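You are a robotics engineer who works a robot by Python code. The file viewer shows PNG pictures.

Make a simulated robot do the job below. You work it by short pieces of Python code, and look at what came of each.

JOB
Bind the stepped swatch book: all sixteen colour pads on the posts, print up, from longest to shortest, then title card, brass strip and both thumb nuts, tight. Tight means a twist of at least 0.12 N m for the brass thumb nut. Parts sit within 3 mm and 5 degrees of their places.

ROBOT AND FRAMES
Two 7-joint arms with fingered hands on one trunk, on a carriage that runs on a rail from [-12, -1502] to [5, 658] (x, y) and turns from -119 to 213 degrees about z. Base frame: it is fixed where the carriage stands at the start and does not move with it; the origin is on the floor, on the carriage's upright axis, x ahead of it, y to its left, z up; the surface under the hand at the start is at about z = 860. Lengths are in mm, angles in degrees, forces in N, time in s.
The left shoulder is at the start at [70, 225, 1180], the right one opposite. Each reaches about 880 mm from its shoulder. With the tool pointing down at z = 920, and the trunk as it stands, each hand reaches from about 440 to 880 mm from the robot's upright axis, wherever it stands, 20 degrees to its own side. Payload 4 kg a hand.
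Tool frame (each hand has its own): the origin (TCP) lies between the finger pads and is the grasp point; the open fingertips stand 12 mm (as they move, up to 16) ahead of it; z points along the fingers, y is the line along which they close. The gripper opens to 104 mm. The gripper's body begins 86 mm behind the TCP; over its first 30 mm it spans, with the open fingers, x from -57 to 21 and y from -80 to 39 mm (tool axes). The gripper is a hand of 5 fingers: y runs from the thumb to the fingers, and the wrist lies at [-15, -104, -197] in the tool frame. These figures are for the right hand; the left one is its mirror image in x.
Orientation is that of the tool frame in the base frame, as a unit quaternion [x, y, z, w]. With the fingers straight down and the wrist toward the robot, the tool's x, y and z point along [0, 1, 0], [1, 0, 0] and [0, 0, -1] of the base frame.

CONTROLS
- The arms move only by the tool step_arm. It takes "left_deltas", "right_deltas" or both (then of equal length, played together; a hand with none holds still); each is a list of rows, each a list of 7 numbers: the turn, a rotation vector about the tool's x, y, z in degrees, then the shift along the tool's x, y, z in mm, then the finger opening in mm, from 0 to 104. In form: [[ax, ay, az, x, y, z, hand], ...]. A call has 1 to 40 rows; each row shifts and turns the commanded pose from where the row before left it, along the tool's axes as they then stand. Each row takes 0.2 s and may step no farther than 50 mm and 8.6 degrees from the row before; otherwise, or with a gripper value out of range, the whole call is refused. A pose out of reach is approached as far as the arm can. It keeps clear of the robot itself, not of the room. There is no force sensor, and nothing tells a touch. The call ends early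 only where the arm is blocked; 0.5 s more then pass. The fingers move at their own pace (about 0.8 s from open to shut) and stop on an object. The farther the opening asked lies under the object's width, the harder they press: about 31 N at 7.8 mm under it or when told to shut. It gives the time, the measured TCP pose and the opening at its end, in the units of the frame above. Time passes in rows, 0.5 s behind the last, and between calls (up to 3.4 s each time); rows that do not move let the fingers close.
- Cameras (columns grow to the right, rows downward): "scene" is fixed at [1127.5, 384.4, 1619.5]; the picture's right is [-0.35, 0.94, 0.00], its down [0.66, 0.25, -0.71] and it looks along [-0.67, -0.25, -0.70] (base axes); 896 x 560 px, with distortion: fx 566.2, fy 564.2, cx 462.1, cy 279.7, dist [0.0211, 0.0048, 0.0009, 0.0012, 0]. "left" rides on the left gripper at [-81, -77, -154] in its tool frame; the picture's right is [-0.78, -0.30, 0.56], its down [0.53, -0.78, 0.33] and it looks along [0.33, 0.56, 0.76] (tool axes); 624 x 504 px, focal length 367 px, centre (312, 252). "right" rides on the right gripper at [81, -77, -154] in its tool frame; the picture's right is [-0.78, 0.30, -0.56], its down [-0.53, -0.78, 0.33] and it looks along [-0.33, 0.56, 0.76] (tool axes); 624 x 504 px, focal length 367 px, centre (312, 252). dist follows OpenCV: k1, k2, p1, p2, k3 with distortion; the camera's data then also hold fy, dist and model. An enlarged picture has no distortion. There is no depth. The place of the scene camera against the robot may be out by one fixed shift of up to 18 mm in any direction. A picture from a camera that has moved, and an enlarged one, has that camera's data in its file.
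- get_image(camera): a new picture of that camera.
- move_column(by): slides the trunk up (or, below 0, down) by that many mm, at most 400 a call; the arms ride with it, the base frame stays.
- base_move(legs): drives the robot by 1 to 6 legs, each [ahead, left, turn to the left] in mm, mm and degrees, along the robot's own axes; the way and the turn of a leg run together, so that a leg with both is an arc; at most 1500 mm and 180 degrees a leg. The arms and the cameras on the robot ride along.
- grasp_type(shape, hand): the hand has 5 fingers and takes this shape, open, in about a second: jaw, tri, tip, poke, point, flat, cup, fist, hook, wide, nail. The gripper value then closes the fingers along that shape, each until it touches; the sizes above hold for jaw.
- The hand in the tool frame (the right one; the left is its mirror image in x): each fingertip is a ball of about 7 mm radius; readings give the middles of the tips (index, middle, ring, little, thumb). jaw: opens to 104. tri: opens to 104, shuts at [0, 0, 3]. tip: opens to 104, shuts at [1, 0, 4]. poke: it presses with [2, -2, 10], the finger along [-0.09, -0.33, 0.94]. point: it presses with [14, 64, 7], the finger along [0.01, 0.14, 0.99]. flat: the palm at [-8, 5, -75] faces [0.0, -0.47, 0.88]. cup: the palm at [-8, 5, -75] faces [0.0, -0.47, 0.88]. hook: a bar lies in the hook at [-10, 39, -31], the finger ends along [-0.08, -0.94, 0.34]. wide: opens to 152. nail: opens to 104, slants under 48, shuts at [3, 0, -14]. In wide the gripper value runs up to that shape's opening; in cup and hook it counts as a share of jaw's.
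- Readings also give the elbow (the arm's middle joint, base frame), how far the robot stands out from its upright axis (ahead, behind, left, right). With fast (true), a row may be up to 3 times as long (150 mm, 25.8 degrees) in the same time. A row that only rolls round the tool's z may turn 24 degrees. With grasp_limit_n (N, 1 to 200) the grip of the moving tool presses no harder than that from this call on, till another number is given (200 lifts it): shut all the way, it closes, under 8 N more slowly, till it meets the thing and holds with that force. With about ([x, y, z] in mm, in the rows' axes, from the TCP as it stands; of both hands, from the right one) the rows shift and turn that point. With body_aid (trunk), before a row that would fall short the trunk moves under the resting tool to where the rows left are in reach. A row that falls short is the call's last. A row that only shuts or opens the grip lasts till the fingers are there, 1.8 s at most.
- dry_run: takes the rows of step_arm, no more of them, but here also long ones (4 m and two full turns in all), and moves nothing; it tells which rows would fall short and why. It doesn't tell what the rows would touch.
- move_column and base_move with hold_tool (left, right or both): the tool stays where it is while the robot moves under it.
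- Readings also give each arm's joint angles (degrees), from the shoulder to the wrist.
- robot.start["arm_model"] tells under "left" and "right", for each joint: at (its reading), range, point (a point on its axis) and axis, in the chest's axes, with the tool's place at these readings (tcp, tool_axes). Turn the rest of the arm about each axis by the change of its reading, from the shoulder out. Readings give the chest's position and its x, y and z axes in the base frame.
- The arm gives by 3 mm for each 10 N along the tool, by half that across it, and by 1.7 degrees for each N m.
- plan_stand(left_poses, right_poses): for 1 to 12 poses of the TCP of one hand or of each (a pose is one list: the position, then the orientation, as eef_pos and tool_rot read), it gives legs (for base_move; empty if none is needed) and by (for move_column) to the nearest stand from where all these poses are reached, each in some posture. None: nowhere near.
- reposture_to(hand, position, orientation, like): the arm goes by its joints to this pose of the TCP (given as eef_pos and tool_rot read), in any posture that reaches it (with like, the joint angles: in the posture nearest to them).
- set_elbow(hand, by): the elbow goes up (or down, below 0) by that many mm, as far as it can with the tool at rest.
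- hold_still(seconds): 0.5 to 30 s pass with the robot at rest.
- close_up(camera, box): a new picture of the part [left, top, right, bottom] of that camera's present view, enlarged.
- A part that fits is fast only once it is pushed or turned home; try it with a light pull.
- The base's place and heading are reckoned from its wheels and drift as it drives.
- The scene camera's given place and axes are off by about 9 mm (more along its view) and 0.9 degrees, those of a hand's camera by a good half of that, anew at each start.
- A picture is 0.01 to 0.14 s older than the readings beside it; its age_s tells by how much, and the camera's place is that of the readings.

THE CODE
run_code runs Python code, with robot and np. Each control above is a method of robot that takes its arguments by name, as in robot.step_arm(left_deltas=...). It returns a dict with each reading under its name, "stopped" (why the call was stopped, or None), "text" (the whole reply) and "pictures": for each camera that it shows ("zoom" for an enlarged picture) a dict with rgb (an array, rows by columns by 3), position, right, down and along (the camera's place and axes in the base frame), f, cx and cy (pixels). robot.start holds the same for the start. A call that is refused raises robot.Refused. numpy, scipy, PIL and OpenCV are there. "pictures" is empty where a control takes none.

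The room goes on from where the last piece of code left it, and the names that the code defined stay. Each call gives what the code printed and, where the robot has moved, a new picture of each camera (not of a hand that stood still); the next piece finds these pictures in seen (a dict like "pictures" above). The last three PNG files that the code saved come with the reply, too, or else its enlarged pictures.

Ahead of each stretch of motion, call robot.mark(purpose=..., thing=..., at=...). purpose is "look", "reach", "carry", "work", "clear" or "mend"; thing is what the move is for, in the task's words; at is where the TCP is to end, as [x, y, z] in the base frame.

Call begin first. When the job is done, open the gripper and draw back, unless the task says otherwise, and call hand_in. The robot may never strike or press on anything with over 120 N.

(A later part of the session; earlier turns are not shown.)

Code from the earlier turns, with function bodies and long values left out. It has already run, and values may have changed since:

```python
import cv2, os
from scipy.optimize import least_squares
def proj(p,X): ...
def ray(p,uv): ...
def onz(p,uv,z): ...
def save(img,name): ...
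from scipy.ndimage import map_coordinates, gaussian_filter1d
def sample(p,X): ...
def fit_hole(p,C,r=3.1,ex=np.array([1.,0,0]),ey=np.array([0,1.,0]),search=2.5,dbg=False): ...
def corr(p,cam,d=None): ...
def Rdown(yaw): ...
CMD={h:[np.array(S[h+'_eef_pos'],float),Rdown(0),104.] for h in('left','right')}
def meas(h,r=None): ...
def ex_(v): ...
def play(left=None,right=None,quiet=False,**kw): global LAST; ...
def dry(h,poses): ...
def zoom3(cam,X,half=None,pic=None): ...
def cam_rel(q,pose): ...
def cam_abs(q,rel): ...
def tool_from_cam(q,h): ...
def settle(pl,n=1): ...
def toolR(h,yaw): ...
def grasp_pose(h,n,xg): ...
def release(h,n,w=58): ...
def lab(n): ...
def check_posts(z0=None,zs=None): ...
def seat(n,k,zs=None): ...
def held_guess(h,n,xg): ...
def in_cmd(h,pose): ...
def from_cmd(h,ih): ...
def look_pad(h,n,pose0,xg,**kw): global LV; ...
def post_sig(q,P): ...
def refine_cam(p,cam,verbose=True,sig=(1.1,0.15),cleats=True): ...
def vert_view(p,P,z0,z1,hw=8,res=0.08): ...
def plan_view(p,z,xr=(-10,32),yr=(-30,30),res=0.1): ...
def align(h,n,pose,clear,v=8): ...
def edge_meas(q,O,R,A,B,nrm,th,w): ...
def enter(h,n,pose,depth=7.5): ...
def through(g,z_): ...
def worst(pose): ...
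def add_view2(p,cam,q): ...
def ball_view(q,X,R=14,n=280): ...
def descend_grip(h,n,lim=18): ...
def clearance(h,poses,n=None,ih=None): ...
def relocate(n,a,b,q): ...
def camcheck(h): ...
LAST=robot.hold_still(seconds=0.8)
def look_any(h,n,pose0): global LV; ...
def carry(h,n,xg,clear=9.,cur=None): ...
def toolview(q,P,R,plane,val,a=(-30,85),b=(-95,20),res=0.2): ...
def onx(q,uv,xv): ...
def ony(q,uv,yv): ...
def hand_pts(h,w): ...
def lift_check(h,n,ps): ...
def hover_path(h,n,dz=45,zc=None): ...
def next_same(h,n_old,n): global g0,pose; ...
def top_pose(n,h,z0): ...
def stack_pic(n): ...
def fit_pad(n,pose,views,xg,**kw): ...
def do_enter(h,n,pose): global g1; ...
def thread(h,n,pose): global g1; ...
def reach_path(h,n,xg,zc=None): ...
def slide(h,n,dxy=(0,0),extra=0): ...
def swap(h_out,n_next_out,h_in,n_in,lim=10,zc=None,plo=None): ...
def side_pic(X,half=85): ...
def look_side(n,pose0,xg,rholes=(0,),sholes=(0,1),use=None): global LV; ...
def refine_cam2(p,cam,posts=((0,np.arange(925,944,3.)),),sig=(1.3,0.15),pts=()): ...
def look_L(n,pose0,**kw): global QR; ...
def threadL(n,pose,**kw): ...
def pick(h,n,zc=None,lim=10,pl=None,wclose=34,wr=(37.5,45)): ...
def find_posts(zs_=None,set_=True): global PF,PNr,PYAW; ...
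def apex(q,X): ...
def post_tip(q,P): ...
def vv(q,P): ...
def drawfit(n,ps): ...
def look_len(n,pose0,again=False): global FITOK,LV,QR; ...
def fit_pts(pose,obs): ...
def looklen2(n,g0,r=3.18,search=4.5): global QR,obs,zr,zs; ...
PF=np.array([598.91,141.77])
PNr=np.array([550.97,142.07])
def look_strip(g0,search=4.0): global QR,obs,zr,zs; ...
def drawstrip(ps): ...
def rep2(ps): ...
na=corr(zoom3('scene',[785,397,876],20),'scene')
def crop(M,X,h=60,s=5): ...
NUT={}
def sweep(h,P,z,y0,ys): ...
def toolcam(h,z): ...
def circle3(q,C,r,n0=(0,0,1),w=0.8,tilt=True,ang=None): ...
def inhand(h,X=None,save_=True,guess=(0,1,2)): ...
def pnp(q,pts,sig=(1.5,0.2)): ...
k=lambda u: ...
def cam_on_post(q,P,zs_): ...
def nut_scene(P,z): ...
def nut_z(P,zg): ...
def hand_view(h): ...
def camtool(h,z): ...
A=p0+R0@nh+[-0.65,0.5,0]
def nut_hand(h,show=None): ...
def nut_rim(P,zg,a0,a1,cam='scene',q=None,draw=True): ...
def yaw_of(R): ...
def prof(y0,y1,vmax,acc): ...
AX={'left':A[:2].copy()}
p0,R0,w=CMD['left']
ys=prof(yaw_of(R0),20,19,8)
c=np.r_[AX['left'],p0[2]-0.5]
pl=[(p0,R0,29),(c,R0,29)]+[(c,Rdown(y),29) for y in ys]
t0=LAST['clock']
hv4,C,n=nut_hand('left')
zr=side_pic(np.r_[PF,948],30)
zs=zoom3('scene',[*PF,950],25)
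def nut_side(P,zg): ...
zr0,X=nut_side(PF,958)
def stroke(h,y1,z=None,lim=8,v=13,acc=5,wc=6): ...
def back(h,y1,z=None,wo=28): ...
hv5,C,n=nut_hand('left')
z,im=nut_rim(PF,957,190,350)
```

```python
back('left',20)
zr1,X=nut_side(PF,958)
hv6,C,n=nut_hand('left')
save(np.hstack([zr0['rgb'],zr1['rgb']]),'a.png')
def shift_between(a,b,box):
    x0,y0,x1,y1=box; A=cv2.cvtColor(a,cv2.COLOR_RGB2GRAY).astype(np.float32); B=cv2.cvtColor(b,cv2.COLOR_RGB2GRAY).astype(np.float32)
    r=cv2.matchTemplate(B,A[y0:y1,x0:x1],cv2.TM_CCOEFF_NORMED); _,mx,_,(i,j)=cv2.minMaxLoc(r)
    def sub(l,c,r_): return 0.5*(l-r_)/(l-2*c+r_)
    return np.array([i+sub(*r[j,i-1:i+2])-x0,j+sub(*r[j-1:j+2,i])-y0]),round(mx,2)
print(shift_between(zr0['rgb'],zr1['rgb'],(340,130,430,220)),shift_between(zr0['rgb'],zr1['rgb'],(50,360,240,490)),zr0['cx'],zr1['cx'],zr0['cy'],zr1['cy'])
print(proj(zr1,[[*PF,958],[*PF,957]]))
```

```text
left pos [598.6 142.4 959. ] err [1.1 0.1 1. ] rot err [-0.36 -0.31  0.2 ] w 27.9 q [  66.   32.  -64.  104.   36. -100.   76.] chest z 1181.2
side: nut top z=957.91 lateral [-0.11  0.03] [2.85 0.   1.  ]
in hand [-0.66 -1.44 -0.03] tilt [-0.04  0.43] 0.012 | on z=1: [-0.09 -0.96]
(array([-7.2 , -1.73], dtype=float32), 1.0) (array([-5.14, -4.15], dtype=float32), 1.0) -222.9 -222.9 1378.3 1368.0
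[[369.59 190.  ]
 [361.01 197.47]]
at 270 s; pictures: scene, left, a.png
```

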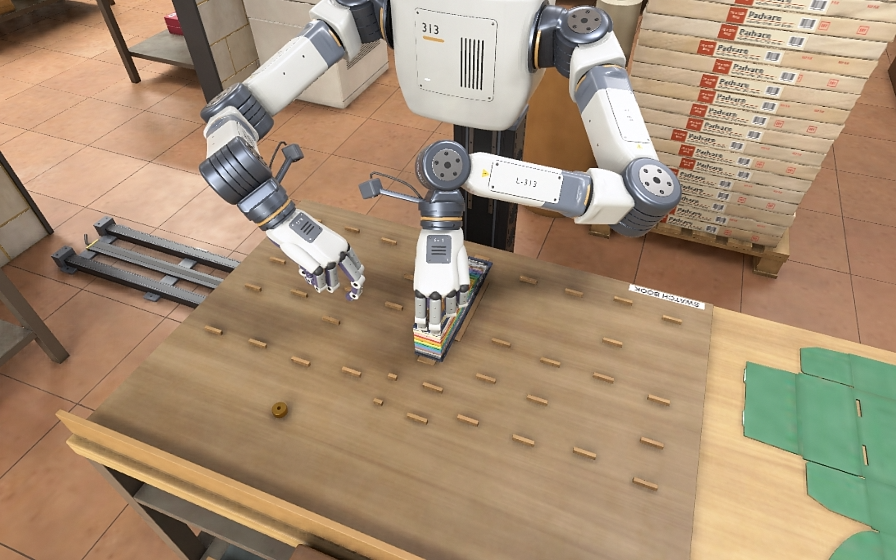

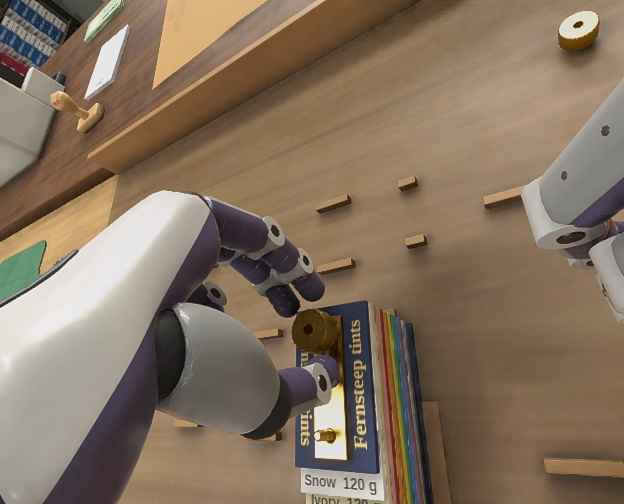

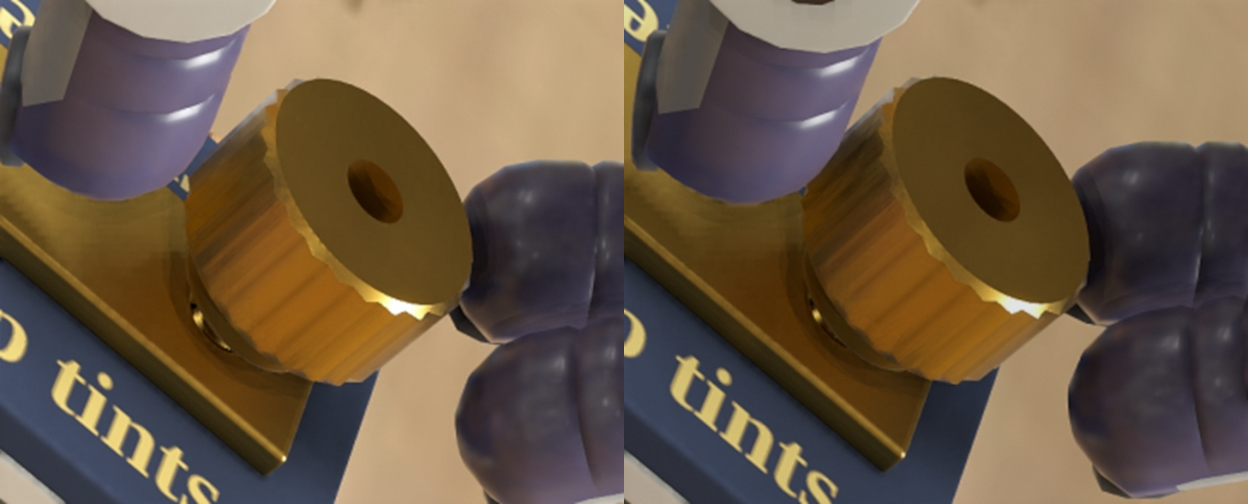

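```python
AX['left']=np.array([597.1,141.7])
def cycle_rows(h,ya,yb,z0,z1,wc=6,wo=27,v=14,acc=6):
    p0,R0,w=CMD[h]; c=np.r_[AX[h],z0]; c1=np.r_[AX[h],z1]
    pl=[(c,R0,wc)]*3+[(c,Rdown(y),wc) for y in prof(yaw_of(R0),yb,v,acc)]
    Rb=pl[-1][1]; pl+=[(c,Rb,wo),(c1,Rb,wo)]+[(c1,Rdown(y),wo) for y in prof(yb,ya,20,9)]
    return pl,c1
def cycle(h,ya,yb,z0,z1,lim=8,**kw):
    pl,c1=cycle_rows(h,ya,yb,z0,z1,**kw)
    robot.mark(purpose='work',thing='thumb nut',at=list(map(float,c1)))
    t0=LAST['clock']; r=play(**{h:pl},grasp_limit_n=lim); print(round(LAST['clock']-t0,1),'s',len(pl),'rows'); return r
REF=zr1
def sink():
    q=side_pic(np.r_[PF,950],30)
    a,ma=shift_between(REF['rgb'],q['rgb'],(345,140,410,215)); b,mb=shift_between(REF['rgb'],q['rgb'],(60,360,230,470))
    d=np.array([-8.58,7.47]); s=(a-b)@d/(d@d); print('sunk %.2f'%s,'across %.2f'%(np.cross(d,a-b)/(d@d)),ma,mb); return q,s
pl,_=cycle_rows('left',30,-150,957.8,957.4); dry('left',pl)
```

```text
30 rows; every row is in reach
left fingertips at the last pose, as now bent (base frame): [[619.0, 144.0, 954.0], [611.0, 160.0, 954.0], [579.0, 160.0, 1013.0], [572.0, 168.0, 1020.0], [579.0, 132.0, 955.0]]
at 270 s; pictures: scene
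```

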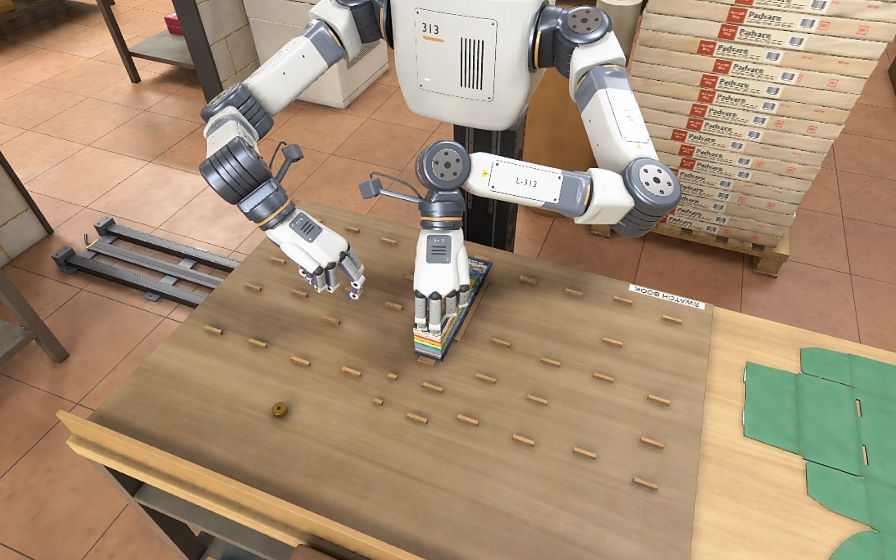

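```python
cycle('left',30,-150,958.0,957.8)
q,s=sink(); hv6,C,n=nut_hand('left'); save(np.hstack([REF['rgb'],q['rgb']]),'a.png')
```

```text
left pos [598.7 142.  958.8] err [1.6 0.3 1. ] rot err [-0.37 -0.18 -0.  ] w 27.1 q [  78.   32.  -78.  102.   44. -100.   92.] chest z 1176.4
7.8 s 30 rows
sunk 0.10 across 0.06 0.99 0.99
in hand [ 1.06 -1.31  0.77] tilt [0.25 0.1 ] 0.025 | on z=1: [ 1.19 -1.21]
at 278 s; pictures: scene, left, a.png
```

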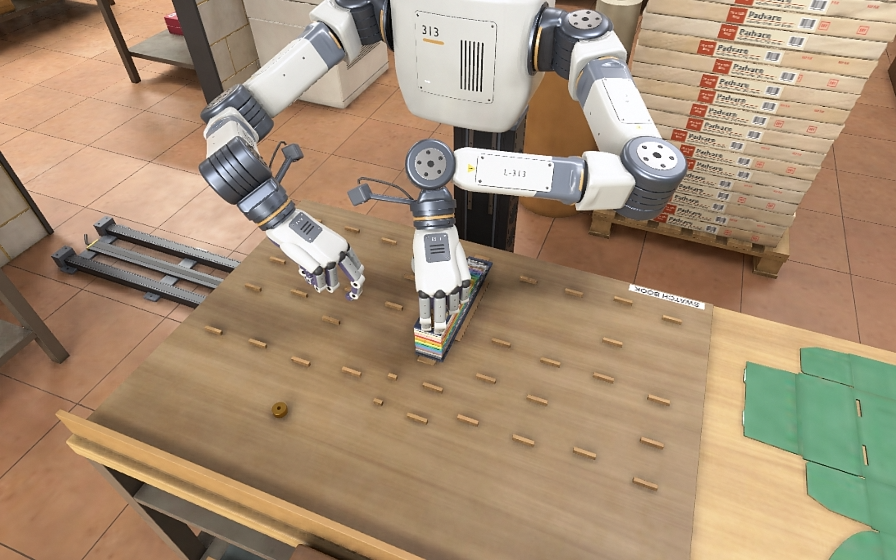

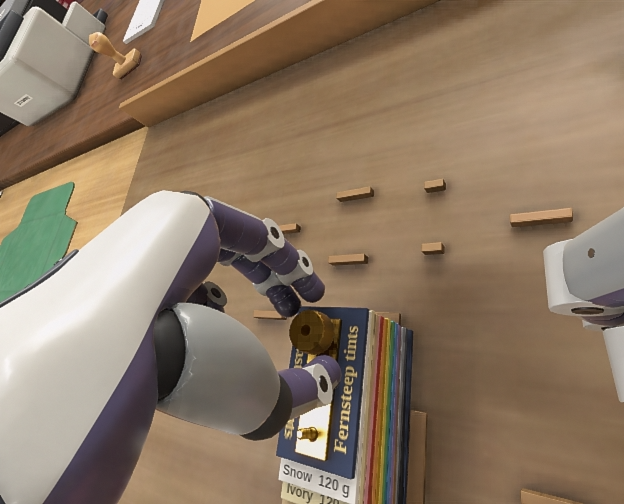

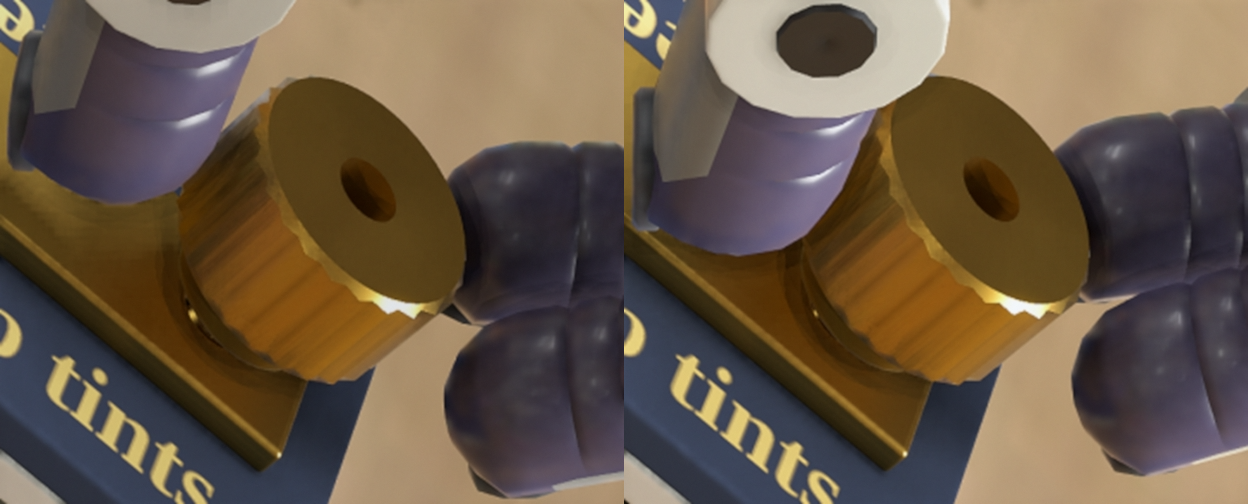

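```python
def unroll(q,C,r=10.75,dz=(1.5,9),down=+1,n=720):
    a=np.radians(np.arange(n)*360/n); zz=np.linspace(*dz,30)
    P=np.array(C)+np.stack([np.broadcast_to(r*np.cos(a),(30,n)),np.broadcast_to(r*np.sin(a),(30,n)),np.broadcast_to(down*zz[:,None],(30,n))],-1)
    return np.nan_to_num(sample(q,P))
def rimprof(q,C,down=+1,n=720):
    a=np.radians(np.arange(n)*360/n); rr=np.linspace(9.8,11.6,40)
    P=np.array(C)+np.stack([rr[:,None]*np.cos(a),rr[:,None]*np.sin(a),np.broadcast_to(down*np.clip(rr[:,None]-10.17,0,2)*0.7,(40,n))],-1)
    return np.nan_to_num(sample(q,P))
ims=[]
for v in(hv4,hv5,hv6):
    qt=camtool('left',v); qt.update({k:camtool('left',hv6)[k] for k in('right','down','along')})
    f=fit_hole(qt,(0,0,1),10.15,search=5); C,n,e=circle3(qt,f['C'],10.17)
    ims+= [rimprof(qt,C),unroll(qt,C)]
im=np.clip(np.vstack(ims)*1.4,0,255).astype(np.uint8); save(cv2.resize(im,None,fx=2,fy=2),'a.png')
im=np.clip(rimprof(na,NUT['A'],down=-1),0,255).astype(np.uint8); save(cv2.resize(im,None,fx=2,fy=3),'b.png')
zr=side_pic(np.r_[(PF+PNr)/2,948],55); save(cv2.resize(zr['rgb'],None,fx=1.5,fy=1.5,interpolation=cv2.INTER_CUBIC),'c.png')
```

```text
at 278 s; pictures: a.png, b.png, c.png
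```

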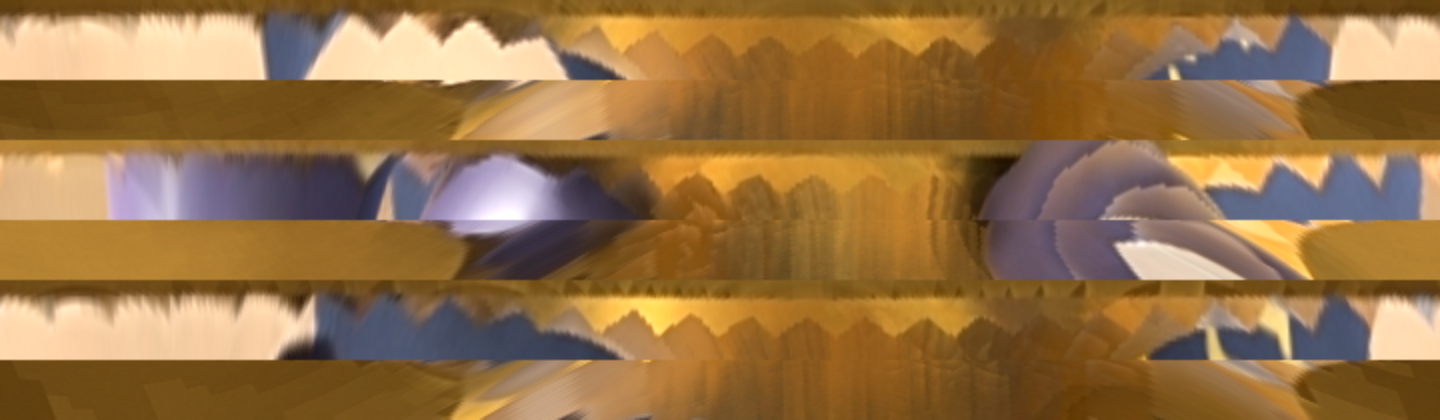

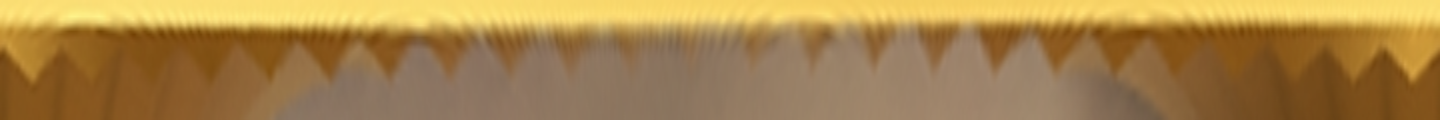

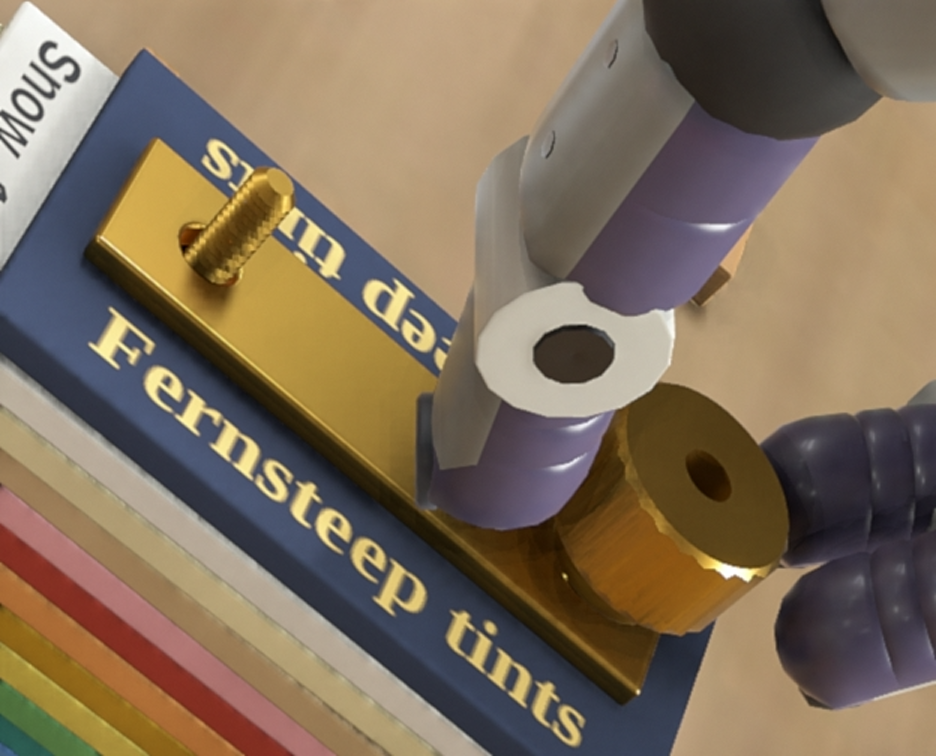

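```python
def phase(h,v,C):
    qt=camtool(h,v); a=np.arange(720)*0.5; I=rimprof(qt,C)[14:26].mean((0,2))
    mid=205 if h=='left' else 335; wv=np.clip(1-((a-mid)/42)**2,0,None); I=I-gaussian_filter1d(I,15,mode='wrap')
    F=(I*wv*np.exp(-1j*np.radians(24*a))).sum(); ph=(-np.degrees(np.angle(F))/24)%15
    # tool angle runs from x to y; seen from above it is clockwise
    yw=yaw_of(meas(h)[1]); wd=(yw+90-ph)%15
    print('knurl phase: in hand %.1f, in the world %.1f (strength %.1f)'%(ph,wd,abs(F)/wv.sum())); return ph,wd
def wide_side():
    return side_pic(np.r_[(PF+PNr)/2,948],55)
REFW=zr
def sink2():
    q=wide_side(); o=lambda z:np.array([z['cx'],z['cy']])
    a,ma=shift_between(REFW['rgb'],q['rgb'],(452,295,495,340)); b,mb=shift_between(REFW['rgb'],q['rgb'],(160,105,200,150))
    d=proj(q,[*PF,957])[0]-proj(q,[*PF,958])[0]; s=(a-b)@d/(d@d); print('sunk %.2f'%s,'(absolute %.2f)'%((a-o(q)+o(REFW))@d/(d@d)),ma,mb); return q,s
phase('left',hv6,C)
stroke('left',-145,z=957.8,v=14,acc=6)
hv7,C,n=nut_hand('left'); phase('left',hv7,C)
back('left',25,z=957.5,wo=28)
hv8,C,n=nut_hand('left'); phase('left',hv8,C); q,s=sink2()
save(np.hstack([hv7['rgb'],hv8['rgb']]),'b.png'); save(np.hstack([REF['rgb'],side_pic(np.r_[PF,950],30)['rgb']]),'a.png')
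```

```text
knurl phase: in hand 13.7, in the world 1.3 (strength 3.3)
left pos [597.4 141.3 957.9] err [ 0.3 -0.4  0.1] rot err [-0.31 -0.1  -0.03] w 14.8 q [  81.   18.  -74.   46.  109. -110. -112.] chest z 1183.7
4.5 s 18 rows [[-9.2, 13.1, 4.4], [8.7, 13.9, 4.2], [0.0, -16.2, 3.2]]
in hand [ 1.43 -0.19  0.43] tilt [-0.65 -0.02] 0.025 | on z=1: [1.75 0.07]
knurl phase: in hand 10.8, in the world 9.2 (strength 2.9)
left pos [599.3 141.9 959.6] err [2.2 0.2 2.1] rot err [-0.19  0.12  0.16] w 28.4 q [ 79.  34. -80. 103.  45. -96.  89.] chest z 1179.8
in hand [-0.75 -1.31  0.91] tilt [0.15 0.11] 0.024 | on z=1: [-0.7  -1.27]
knurl phase: in hand 0.9, in the world 9.2 (strength 3.3)
sunk 0.48 (absolute 0.78) 0.99 0.95
at 286 s; pictures: scene, left, b.png, a.png
```

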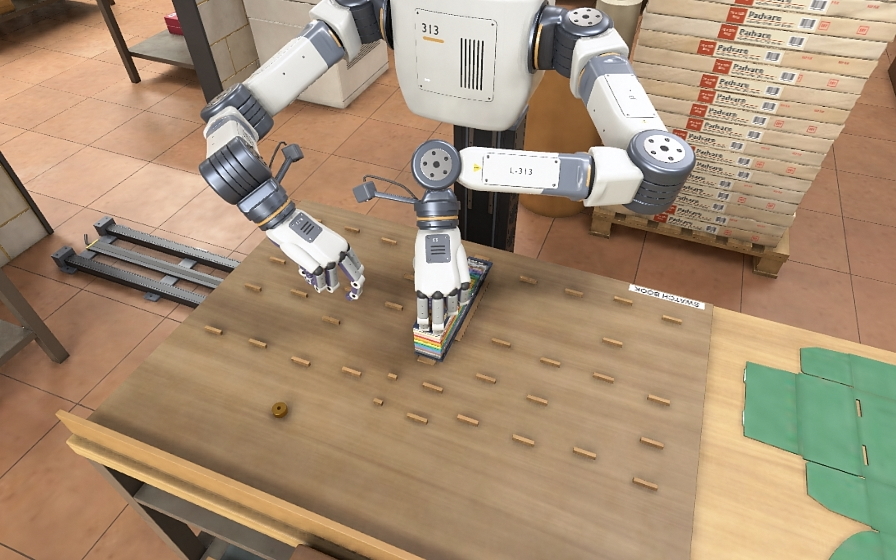

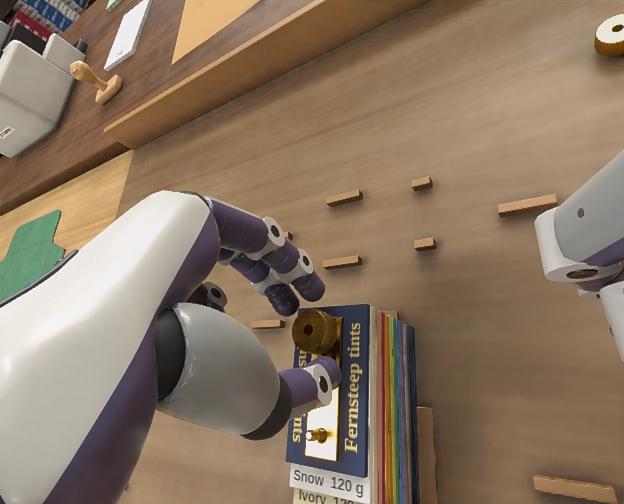

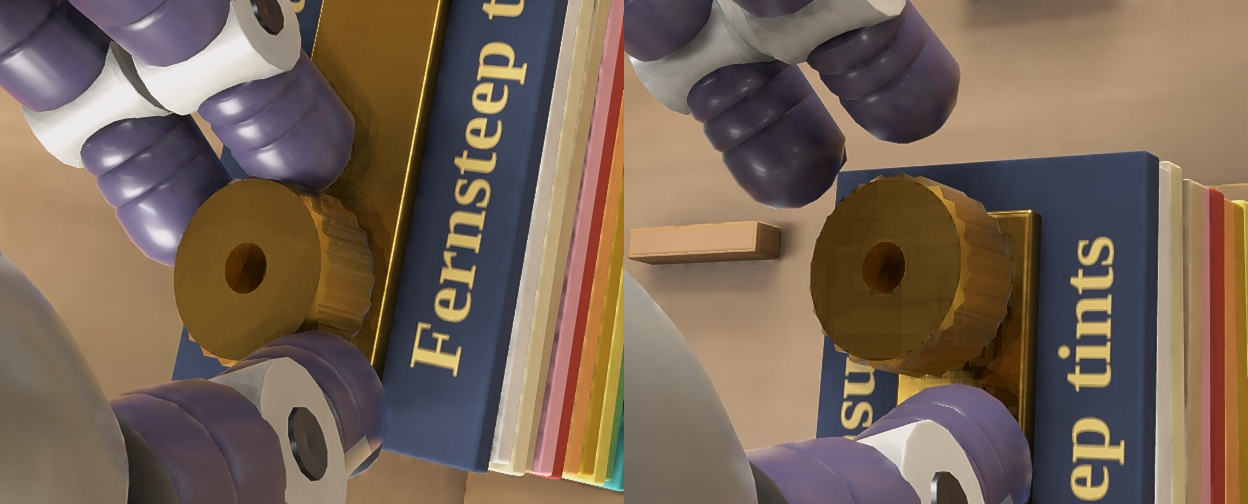

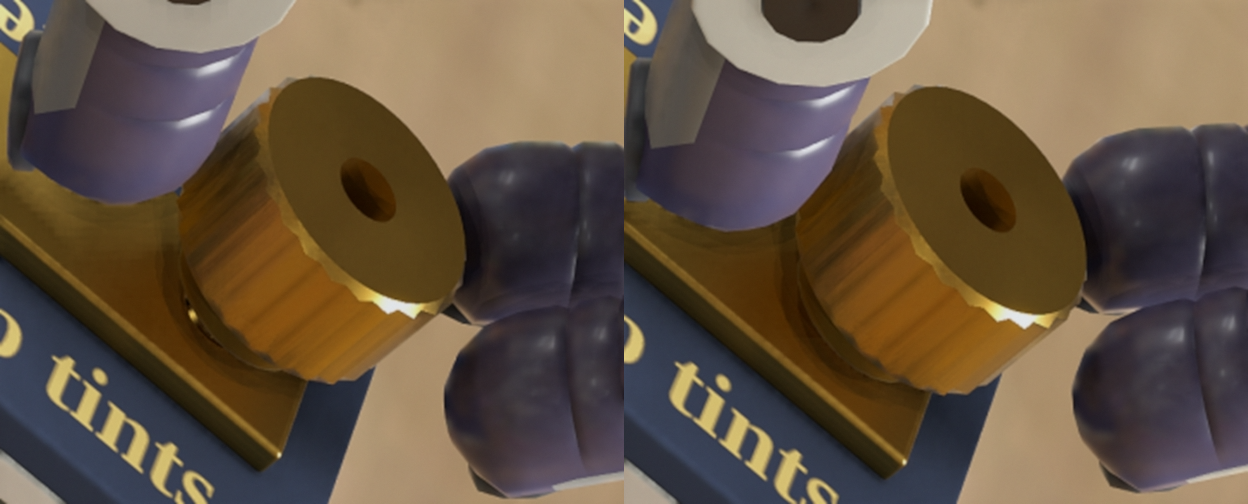

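```python
z=957.4
for i in range(4):
    r=cycle('left',25,-145,z,z-0.4,wo=28); z-=0.4
    q,s=sink2(); hv8,C,n=nut_hand('left'); phase('left',hv8,C)
    if r['stopped']: break
save(np.hstack([REF['rgb'],side_pic(np.r_[PF,950],30)['rgb']]),'a.png')
```

```text
left pos [597.8 140.8 958.6] err [ 0.7 -0.9  1.6] rot err [0.   0.   0.32] w 27.4 q [ 82.  34. -83. 103.  47. -95.  90.] chest z 1177.1
8.1 s 30 rows
sunk 0.77 (absolute 1.15) 0.99 0.95
in hand [ 0.72 -0.99  1.59] tilt [-0.2  0.2] 0.022 | on z=1: [ 0.4  -1.26]
knurl phase: in hand 11.6, in the world 13.7 (strength 3.1)
left pos [597.6 142.8 957.5] err [0.5 1.1 0.9] rot err [-0.09 -0.35  0.16] w 27.3 q [ 82.  35. -84. 104.  47. -94.  91.] chest z 1176.4
7.4 s 30 rows
sunk 1.31 (absolute 1.62) 0.99 0.95
in hand [-1.62  0.05  0.6 ] tilt [ 0.23 -0.09] 0.024 | on z=1: [-1.41  0.24]
knurl phase: in hand 12.5, in the world 12.7 (strength 3.1)
left pos [598.7 141.5 957.4] err [ 1.6 -0.2  1.2] rot err [-0.12 -0.19  0.32] w 28.9 q [ 84.  34. -86. 103.  48. -93.  92.] chest z 1176.4
7.7 s 30 rows
sunk 1.55 (absolute 1.43) 0.99 0.96
in hand [ 1.11 -0.7   1.  ] tilt [0.05 0.38] 0.019 | on z=1: [ 1.11 -0.7 ]
knurl phase: in hand 1.0, in the world 9.3 (strength 3.1)
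left pos [597.6 141.1 956.9] err [ 0.5 -0.6  1.1] rot err [-0.03 -0.25  0.32] w 29.0 q [ 86.  35. -89. 103.  49. -92.  94.] chest z 1180.7
7.9 s 30 rows
sunk 2.02 (absolute 2.02) 0.99 0.96
in hand [-0.13 -0.56  0.55] tilt [ 0.15 -0.01] 0.017 | on z=1: [ 0.11 -0.35]
knurl phase: in hand 2.6, in the world 7.7 (strength 2.7)
at 317 s; pictures: scene, a.png
```

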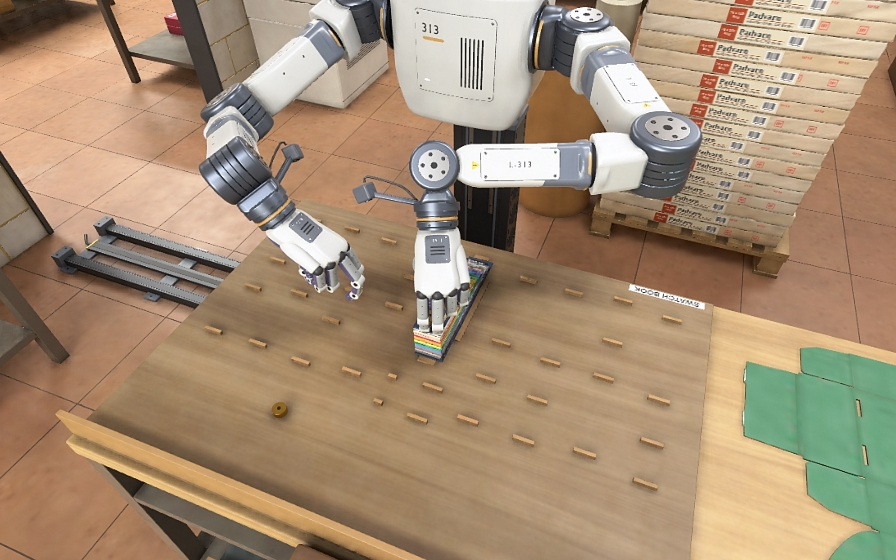

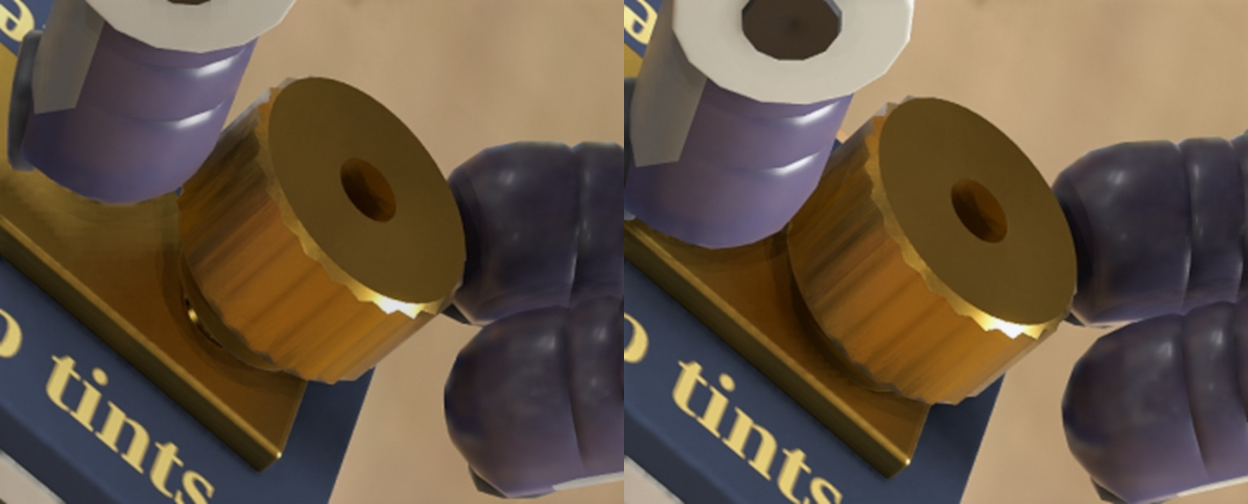

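```python
stroke('left',-145,z=955.8,v=14,acc=6)
hv7,C,n=nut_hand('left'); phase('left',hv7,C)
zs=zoom3('scene',[575,142,935],45); save(zs['rgb'],'a.png'); save(np.hstack([hv8['rgb'],hv7['rgb']]),'b.png')
```

```text
left pos [598.6 141.4 955.9] err [ 1.5 -0.3  0.1] rot err [-0.1   0.05 -0.03] w 15.6 q [  84.   18.  -80.   45.  114. -108. -113.] chest z 1182.3
4.4 s 17 rows [[-8.7, 12.5, 4.1], [9.3, 12.4, 3.1], [-0.5, -16.3, 3.1]]
in hand [-0.28 -0.59  0.21] tilt [-0.37  0.44] 0.024 | on z=1: [ 0.15 -0.22]
knurl phase: in hand 8.5, in the world 11.5 (strength 3.5)
at 321 s; pictures: scene, left, a.png, b.png
```

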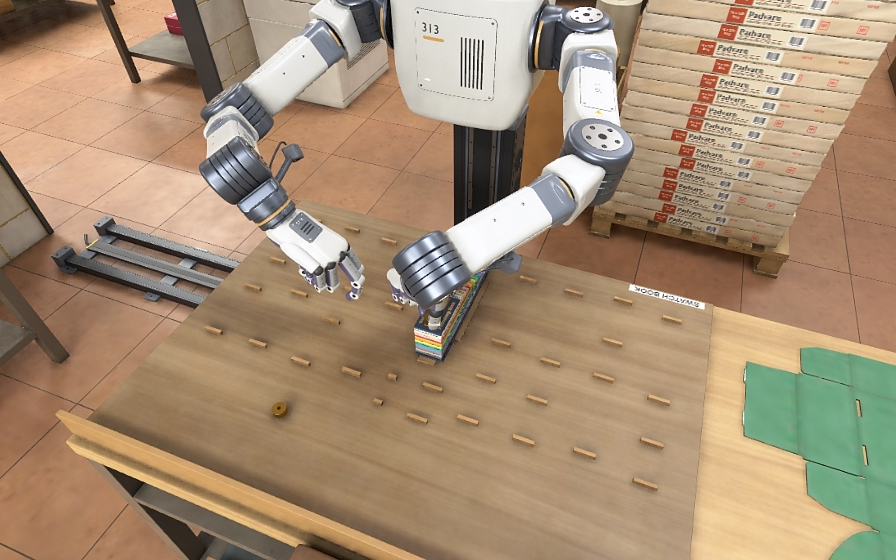

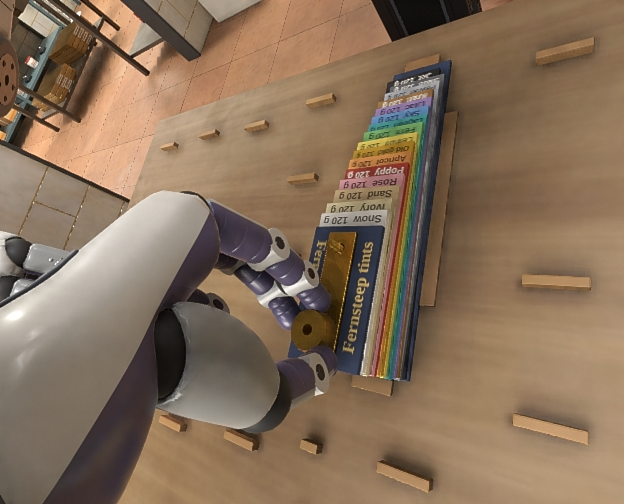

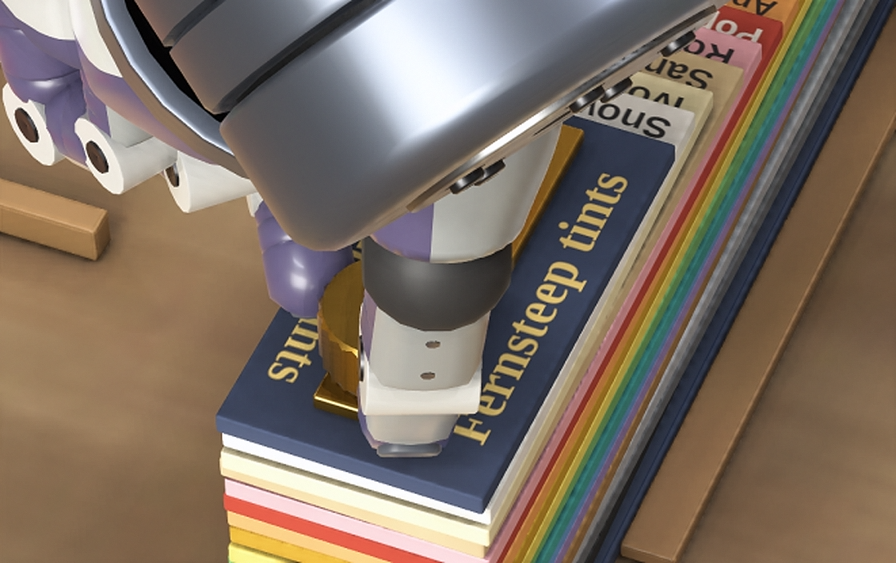

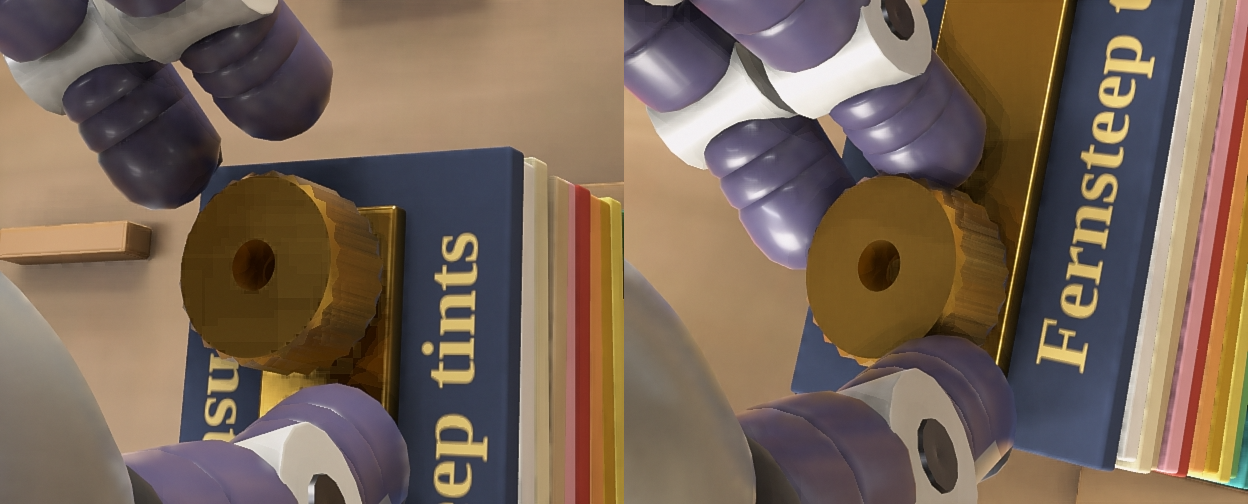

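```python
back('left',25,z=955.5,wo=28)
q,s=sink2(); hv8,C,n=nut_hand('left'); phase('left',hv8,C)
zq=side_pic(np.r_[PF,946],22); save(cv2.resize(zq['rgb'],None,fx=1.5,fy=1.5,interpolation=cv2.INTER_CUBIC),'a.png')
zr1,X=nut_side(PF,955)
```

```text
left pos [598.8 141.8 956.3] err [1.7 0.1 0.8] rot err [-0.29  0.18  0.16] w 29.4 q [ 85.  35. -88. 103.  49. -92.  92.] chest z 1175.7
sunk 2.23 (absolute 1.92) 0.99 0.95
in hand [ 0.36 -0.49  0.56] tilt [-0.35  0.42] 0.024 | on z=1: [ 0.61 -0.28]
knurl phase: in hand 13.4, in the world 11.8 (strength 3.3)
side: nut top z=956.15 lateral [-0.5   0.16] [2.85 0.   1.  ]
at 325 s; pictures: scene, left, a.png
```

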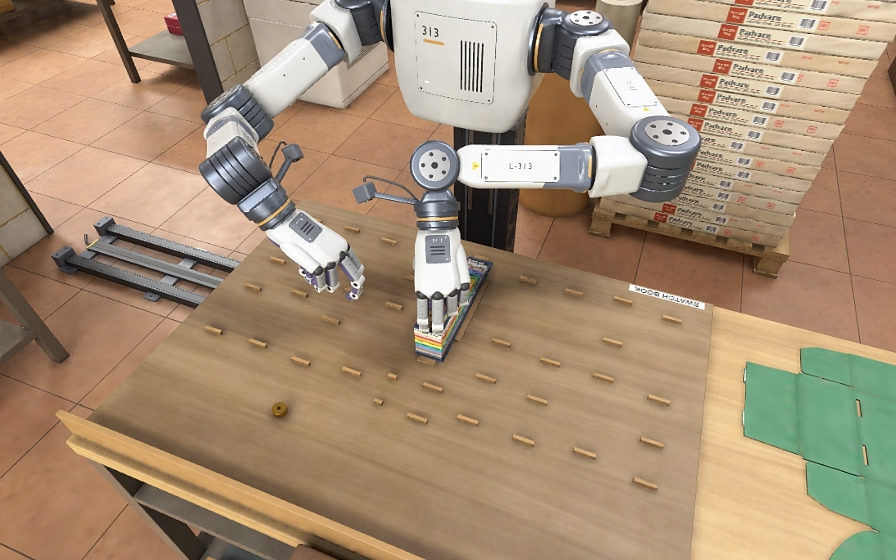

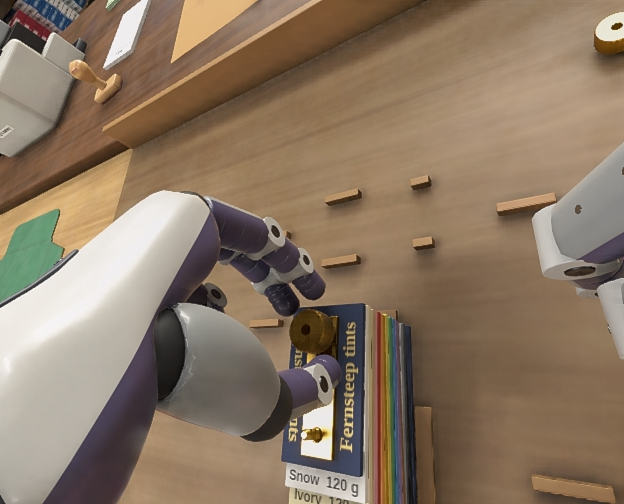

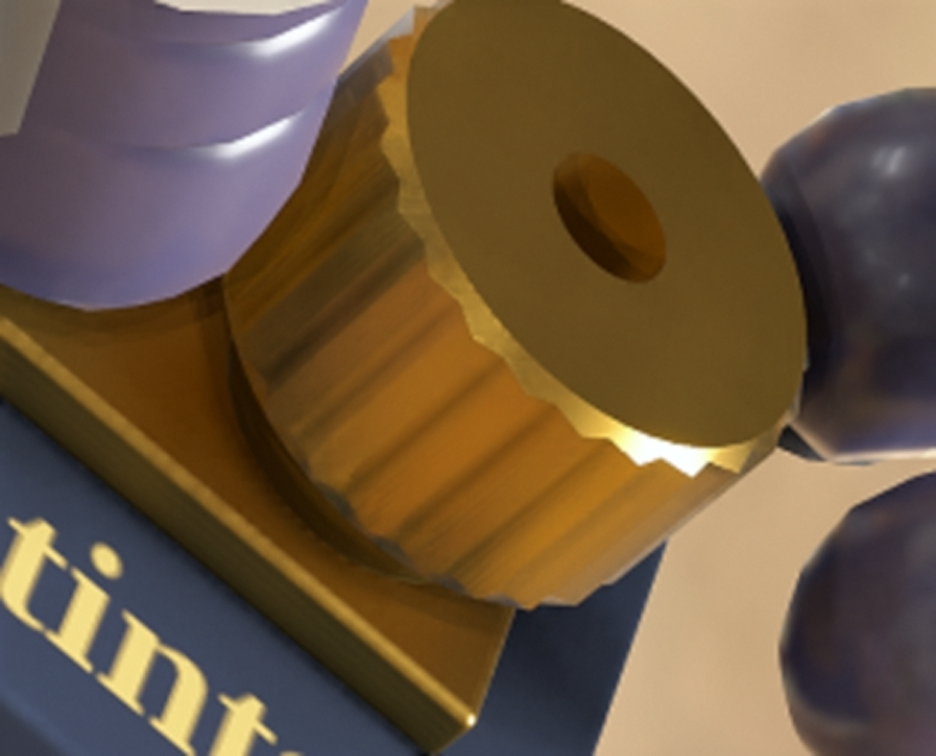

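```python
def turn(h,y1,v=4,wc=6,**kw):
    p0,R0,w=CMD[h]; pl=[(p0,Rdown(y),wc) for y in prof(yaw_of(R0),y1,v,4)]
    robot.mark(purpose='work',thing='thumb nut',at=list(map(float,p0))); r=play(**{h:pl},**kw); print([LAST[h+'_fingertips'][i] for i in(0,1,4)]); return r
stroke('left',-138,z=955.4,v=14,acc=6)
hv7,C,n=nut_hand('left'); phase('left',hv7,C)
turn('left',-145)
hv9,C,n=nut_hand('left'); phase('left',hv9,C)
save(np.hstack([hv7['rgb'],hv9['rgb']]),'b.png')
```

```text
left pos [598.7 141.6 955.9] err [ 1.6 -0.1  0.5] rot err [-0.21  0.09  0.2 ] w 16.1 q [  83.   21.  -78.   49.  115. -104. -105.] chest z 1182.5
4.4 s 17 rows [[-9.2, 13.2, 3.2], [9.4, 13.9, 3.9], [-0.5, -14.9, 2.8]]
in hand [ 1.5  -0.03  0.2 ] tilt [-0.41  0.01] 0.033 | on z=1: [1.95 0.35]
knurl phase: in hand 13.9, in the world 13.3 (strength 3.2)
left pos [599.1 141.9 956. ] err [2.  0.2 0.6] rot err [-0.31  0.16  0.59] w 16.1 q [  83.   19.  -79.   46.  113. -108. -112.] chest z 1182.5
[[-9.3, 14.1, 4.2], [9.4, 13.9, 3.9], [-0.5, -14.9, 2.8]]
in hand [0.71 0.22 0.6 ] tilt [-0.76 -0.17] 0.025 | on z=1: [0.94 0.41]
knurl phase: in hand 7.3, in the world 13.3 (strength 4.4)
at 331 s; pictures: scene, left, b.png
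```

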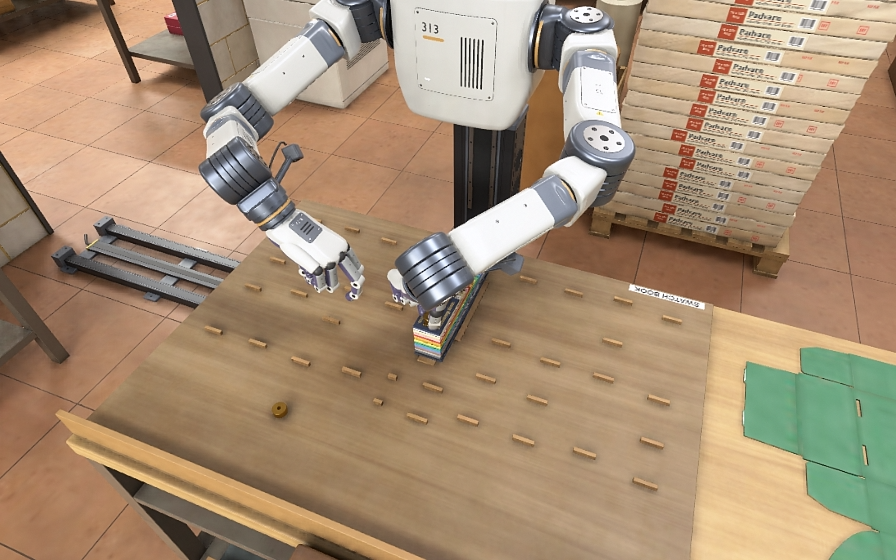

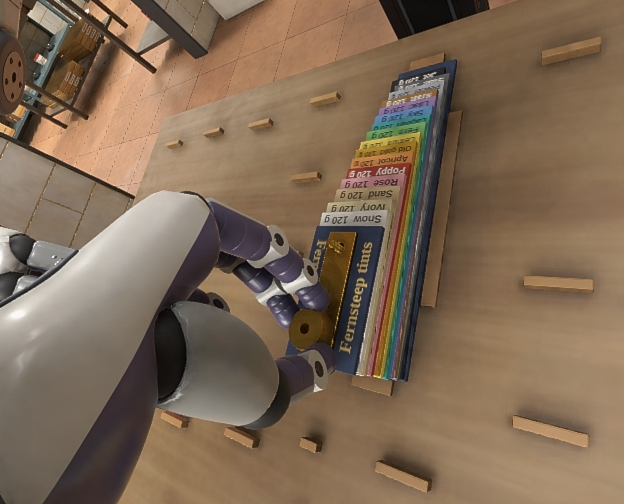

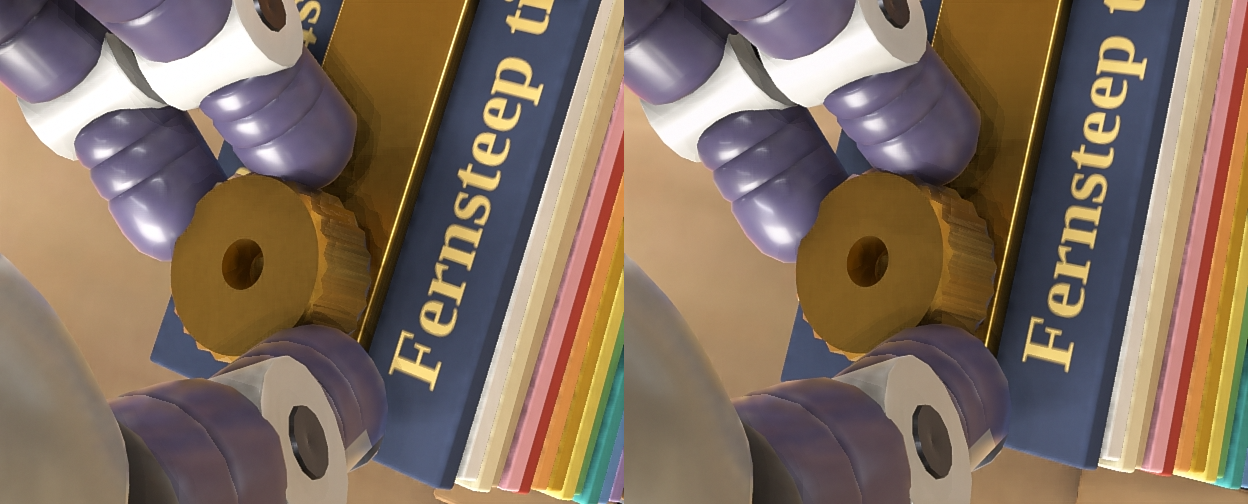

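```python
def snap(h): return robot.get_image(camera=h)['pictures'][h]
def camshift(h,a,b):
    """small motion of the hand between two pictures of its camera, from the table's and the book's features (tool axes)"""
    A=cv2.cvtColor(a['rgb'],cv2.COLOR_RGB2GRAY); B=cv2.cvtColor(b['rgb'],cv2.COLOR_RGB2GRAY)
    m=np.full(A.shape,255,np.uint8); poly=np.array([(0,250),(130,170),(230,170),(350,250),(360,420),(150,504),(0,504)])
    if h=='right': poly[:,0]=623-poly[:,0]
    cv2.fillPoly(m,[poly],0)
    P=cv2.goodFeaturesToTrack(A,300,0.02,6,mask=m); Q,st,_=cv2.calcOpticalFlowPyrLK(A,B,P,None,winSize=(15,15),maxLevel=2)
    P=P[st[:,0]==1,0]; Q=Q[st[:,0]==1,0]; q=corr(a,h); X=np.array([onz(q,u,870).ravel() for u in P])
    book=(abs(X[:,1]-142)<130)&(X[:,0]>300)&(X[:,0]<680)
    onb=np.zeros(len(P),bool); hull=cv2.convexHull(np.float32(proj(q,[(x,y,z) for x in(370,625) for y in(112,172) for z in(868,945)])))
    for i,u in enumerate(P): onb[i]=cv2.pointPolygonTest(hull,(float(u[0]),float(u[1])),True)>-4
    k=~onb&(np.linalg.norm(X-q['position'],axis=1)<900)&((X-q['position'])@q['along']>0); X=X[k]; P=P[k]; Q=Q[k]; c=meas(h)[0]
    def f(e):
        o=dict(q); W=ex_(e[3:]); o['position']=c+W@(q['position']-c)+e[:3]
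        for kk in('right','down','along'): o[kk]=W@q[kk]
        return np.r_[((proj(o,X)-Q)/0.15).ravel(),e[:3]/1.0,e[3:]/0.5]
    s=least_squares(f,np.zeros(6),loss='cauchy'); print('hand moved',s.x[:3],'turned',np.round(s.x[3:],3),'from',len(X),'points, res',round(float(np.median(abs(s.fun[:-6])))*0.15,2)); return s.x
a=snap('left'); p0,R0,w=CMD['left']
robot.mark(purpose='work',thing='thumb nut',at=list(map(float,p0)))
play(left=[(p0,R0,27)]); b=snap('left'); camshift('left',a,b)
hv8,C,n=nut_hand('left'); phase('left',hv8,C)
play(left=[(p0,Rdown(y),27) for y in prof(-145,-80,18,8)])
hv8,C,n=nut_hand('left'); phase('left',hv8,C)
zs,X=nut_z(PF,955); save(zs['rgb'],'a.png')
```

```text
left pos [596.7 142.9 956.9] err [-0.4  1.2  1.5] rot err [0.16 0.31 0.33] w 26.5 q [  83.   18.  -79.   46.  113. -108. -112.] chest z 1182.5
hand moved [-0.59  1.4   0.31] turned [ 0.51  0.06 -0.63] from 45 points, res 0.25
in hand [2.74 0.67 0.32] tilt [ 0.07 -0.1 ] 0.009 | on z=1: [3.12 0.99]
knurl phase: in hand 6.9, in the world 13.4 (strength 3.5)
left pos [597.7 140.7 956.6] err [ 0.6 -1.   1.2] rot err [-0.12  0.1   0.1 ] w 26.4 q [ 80.  42. -79.  82. 108. -66. -45.] chest z 1178.5
in hand [0.21 0.21 0.72] tilt [ 0.09 -0.02] 0.025 | on z=1: [0.36 0.34]
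knurl phase: in hand 11.2, in the world 13.9 (strength 5.2)
scene: nut top on the axis z=953.54 lateral [ 0.37 -0.8 ] [3.07 0.04 0.81]
at 334 s; pictures: scene, left, a.png
```

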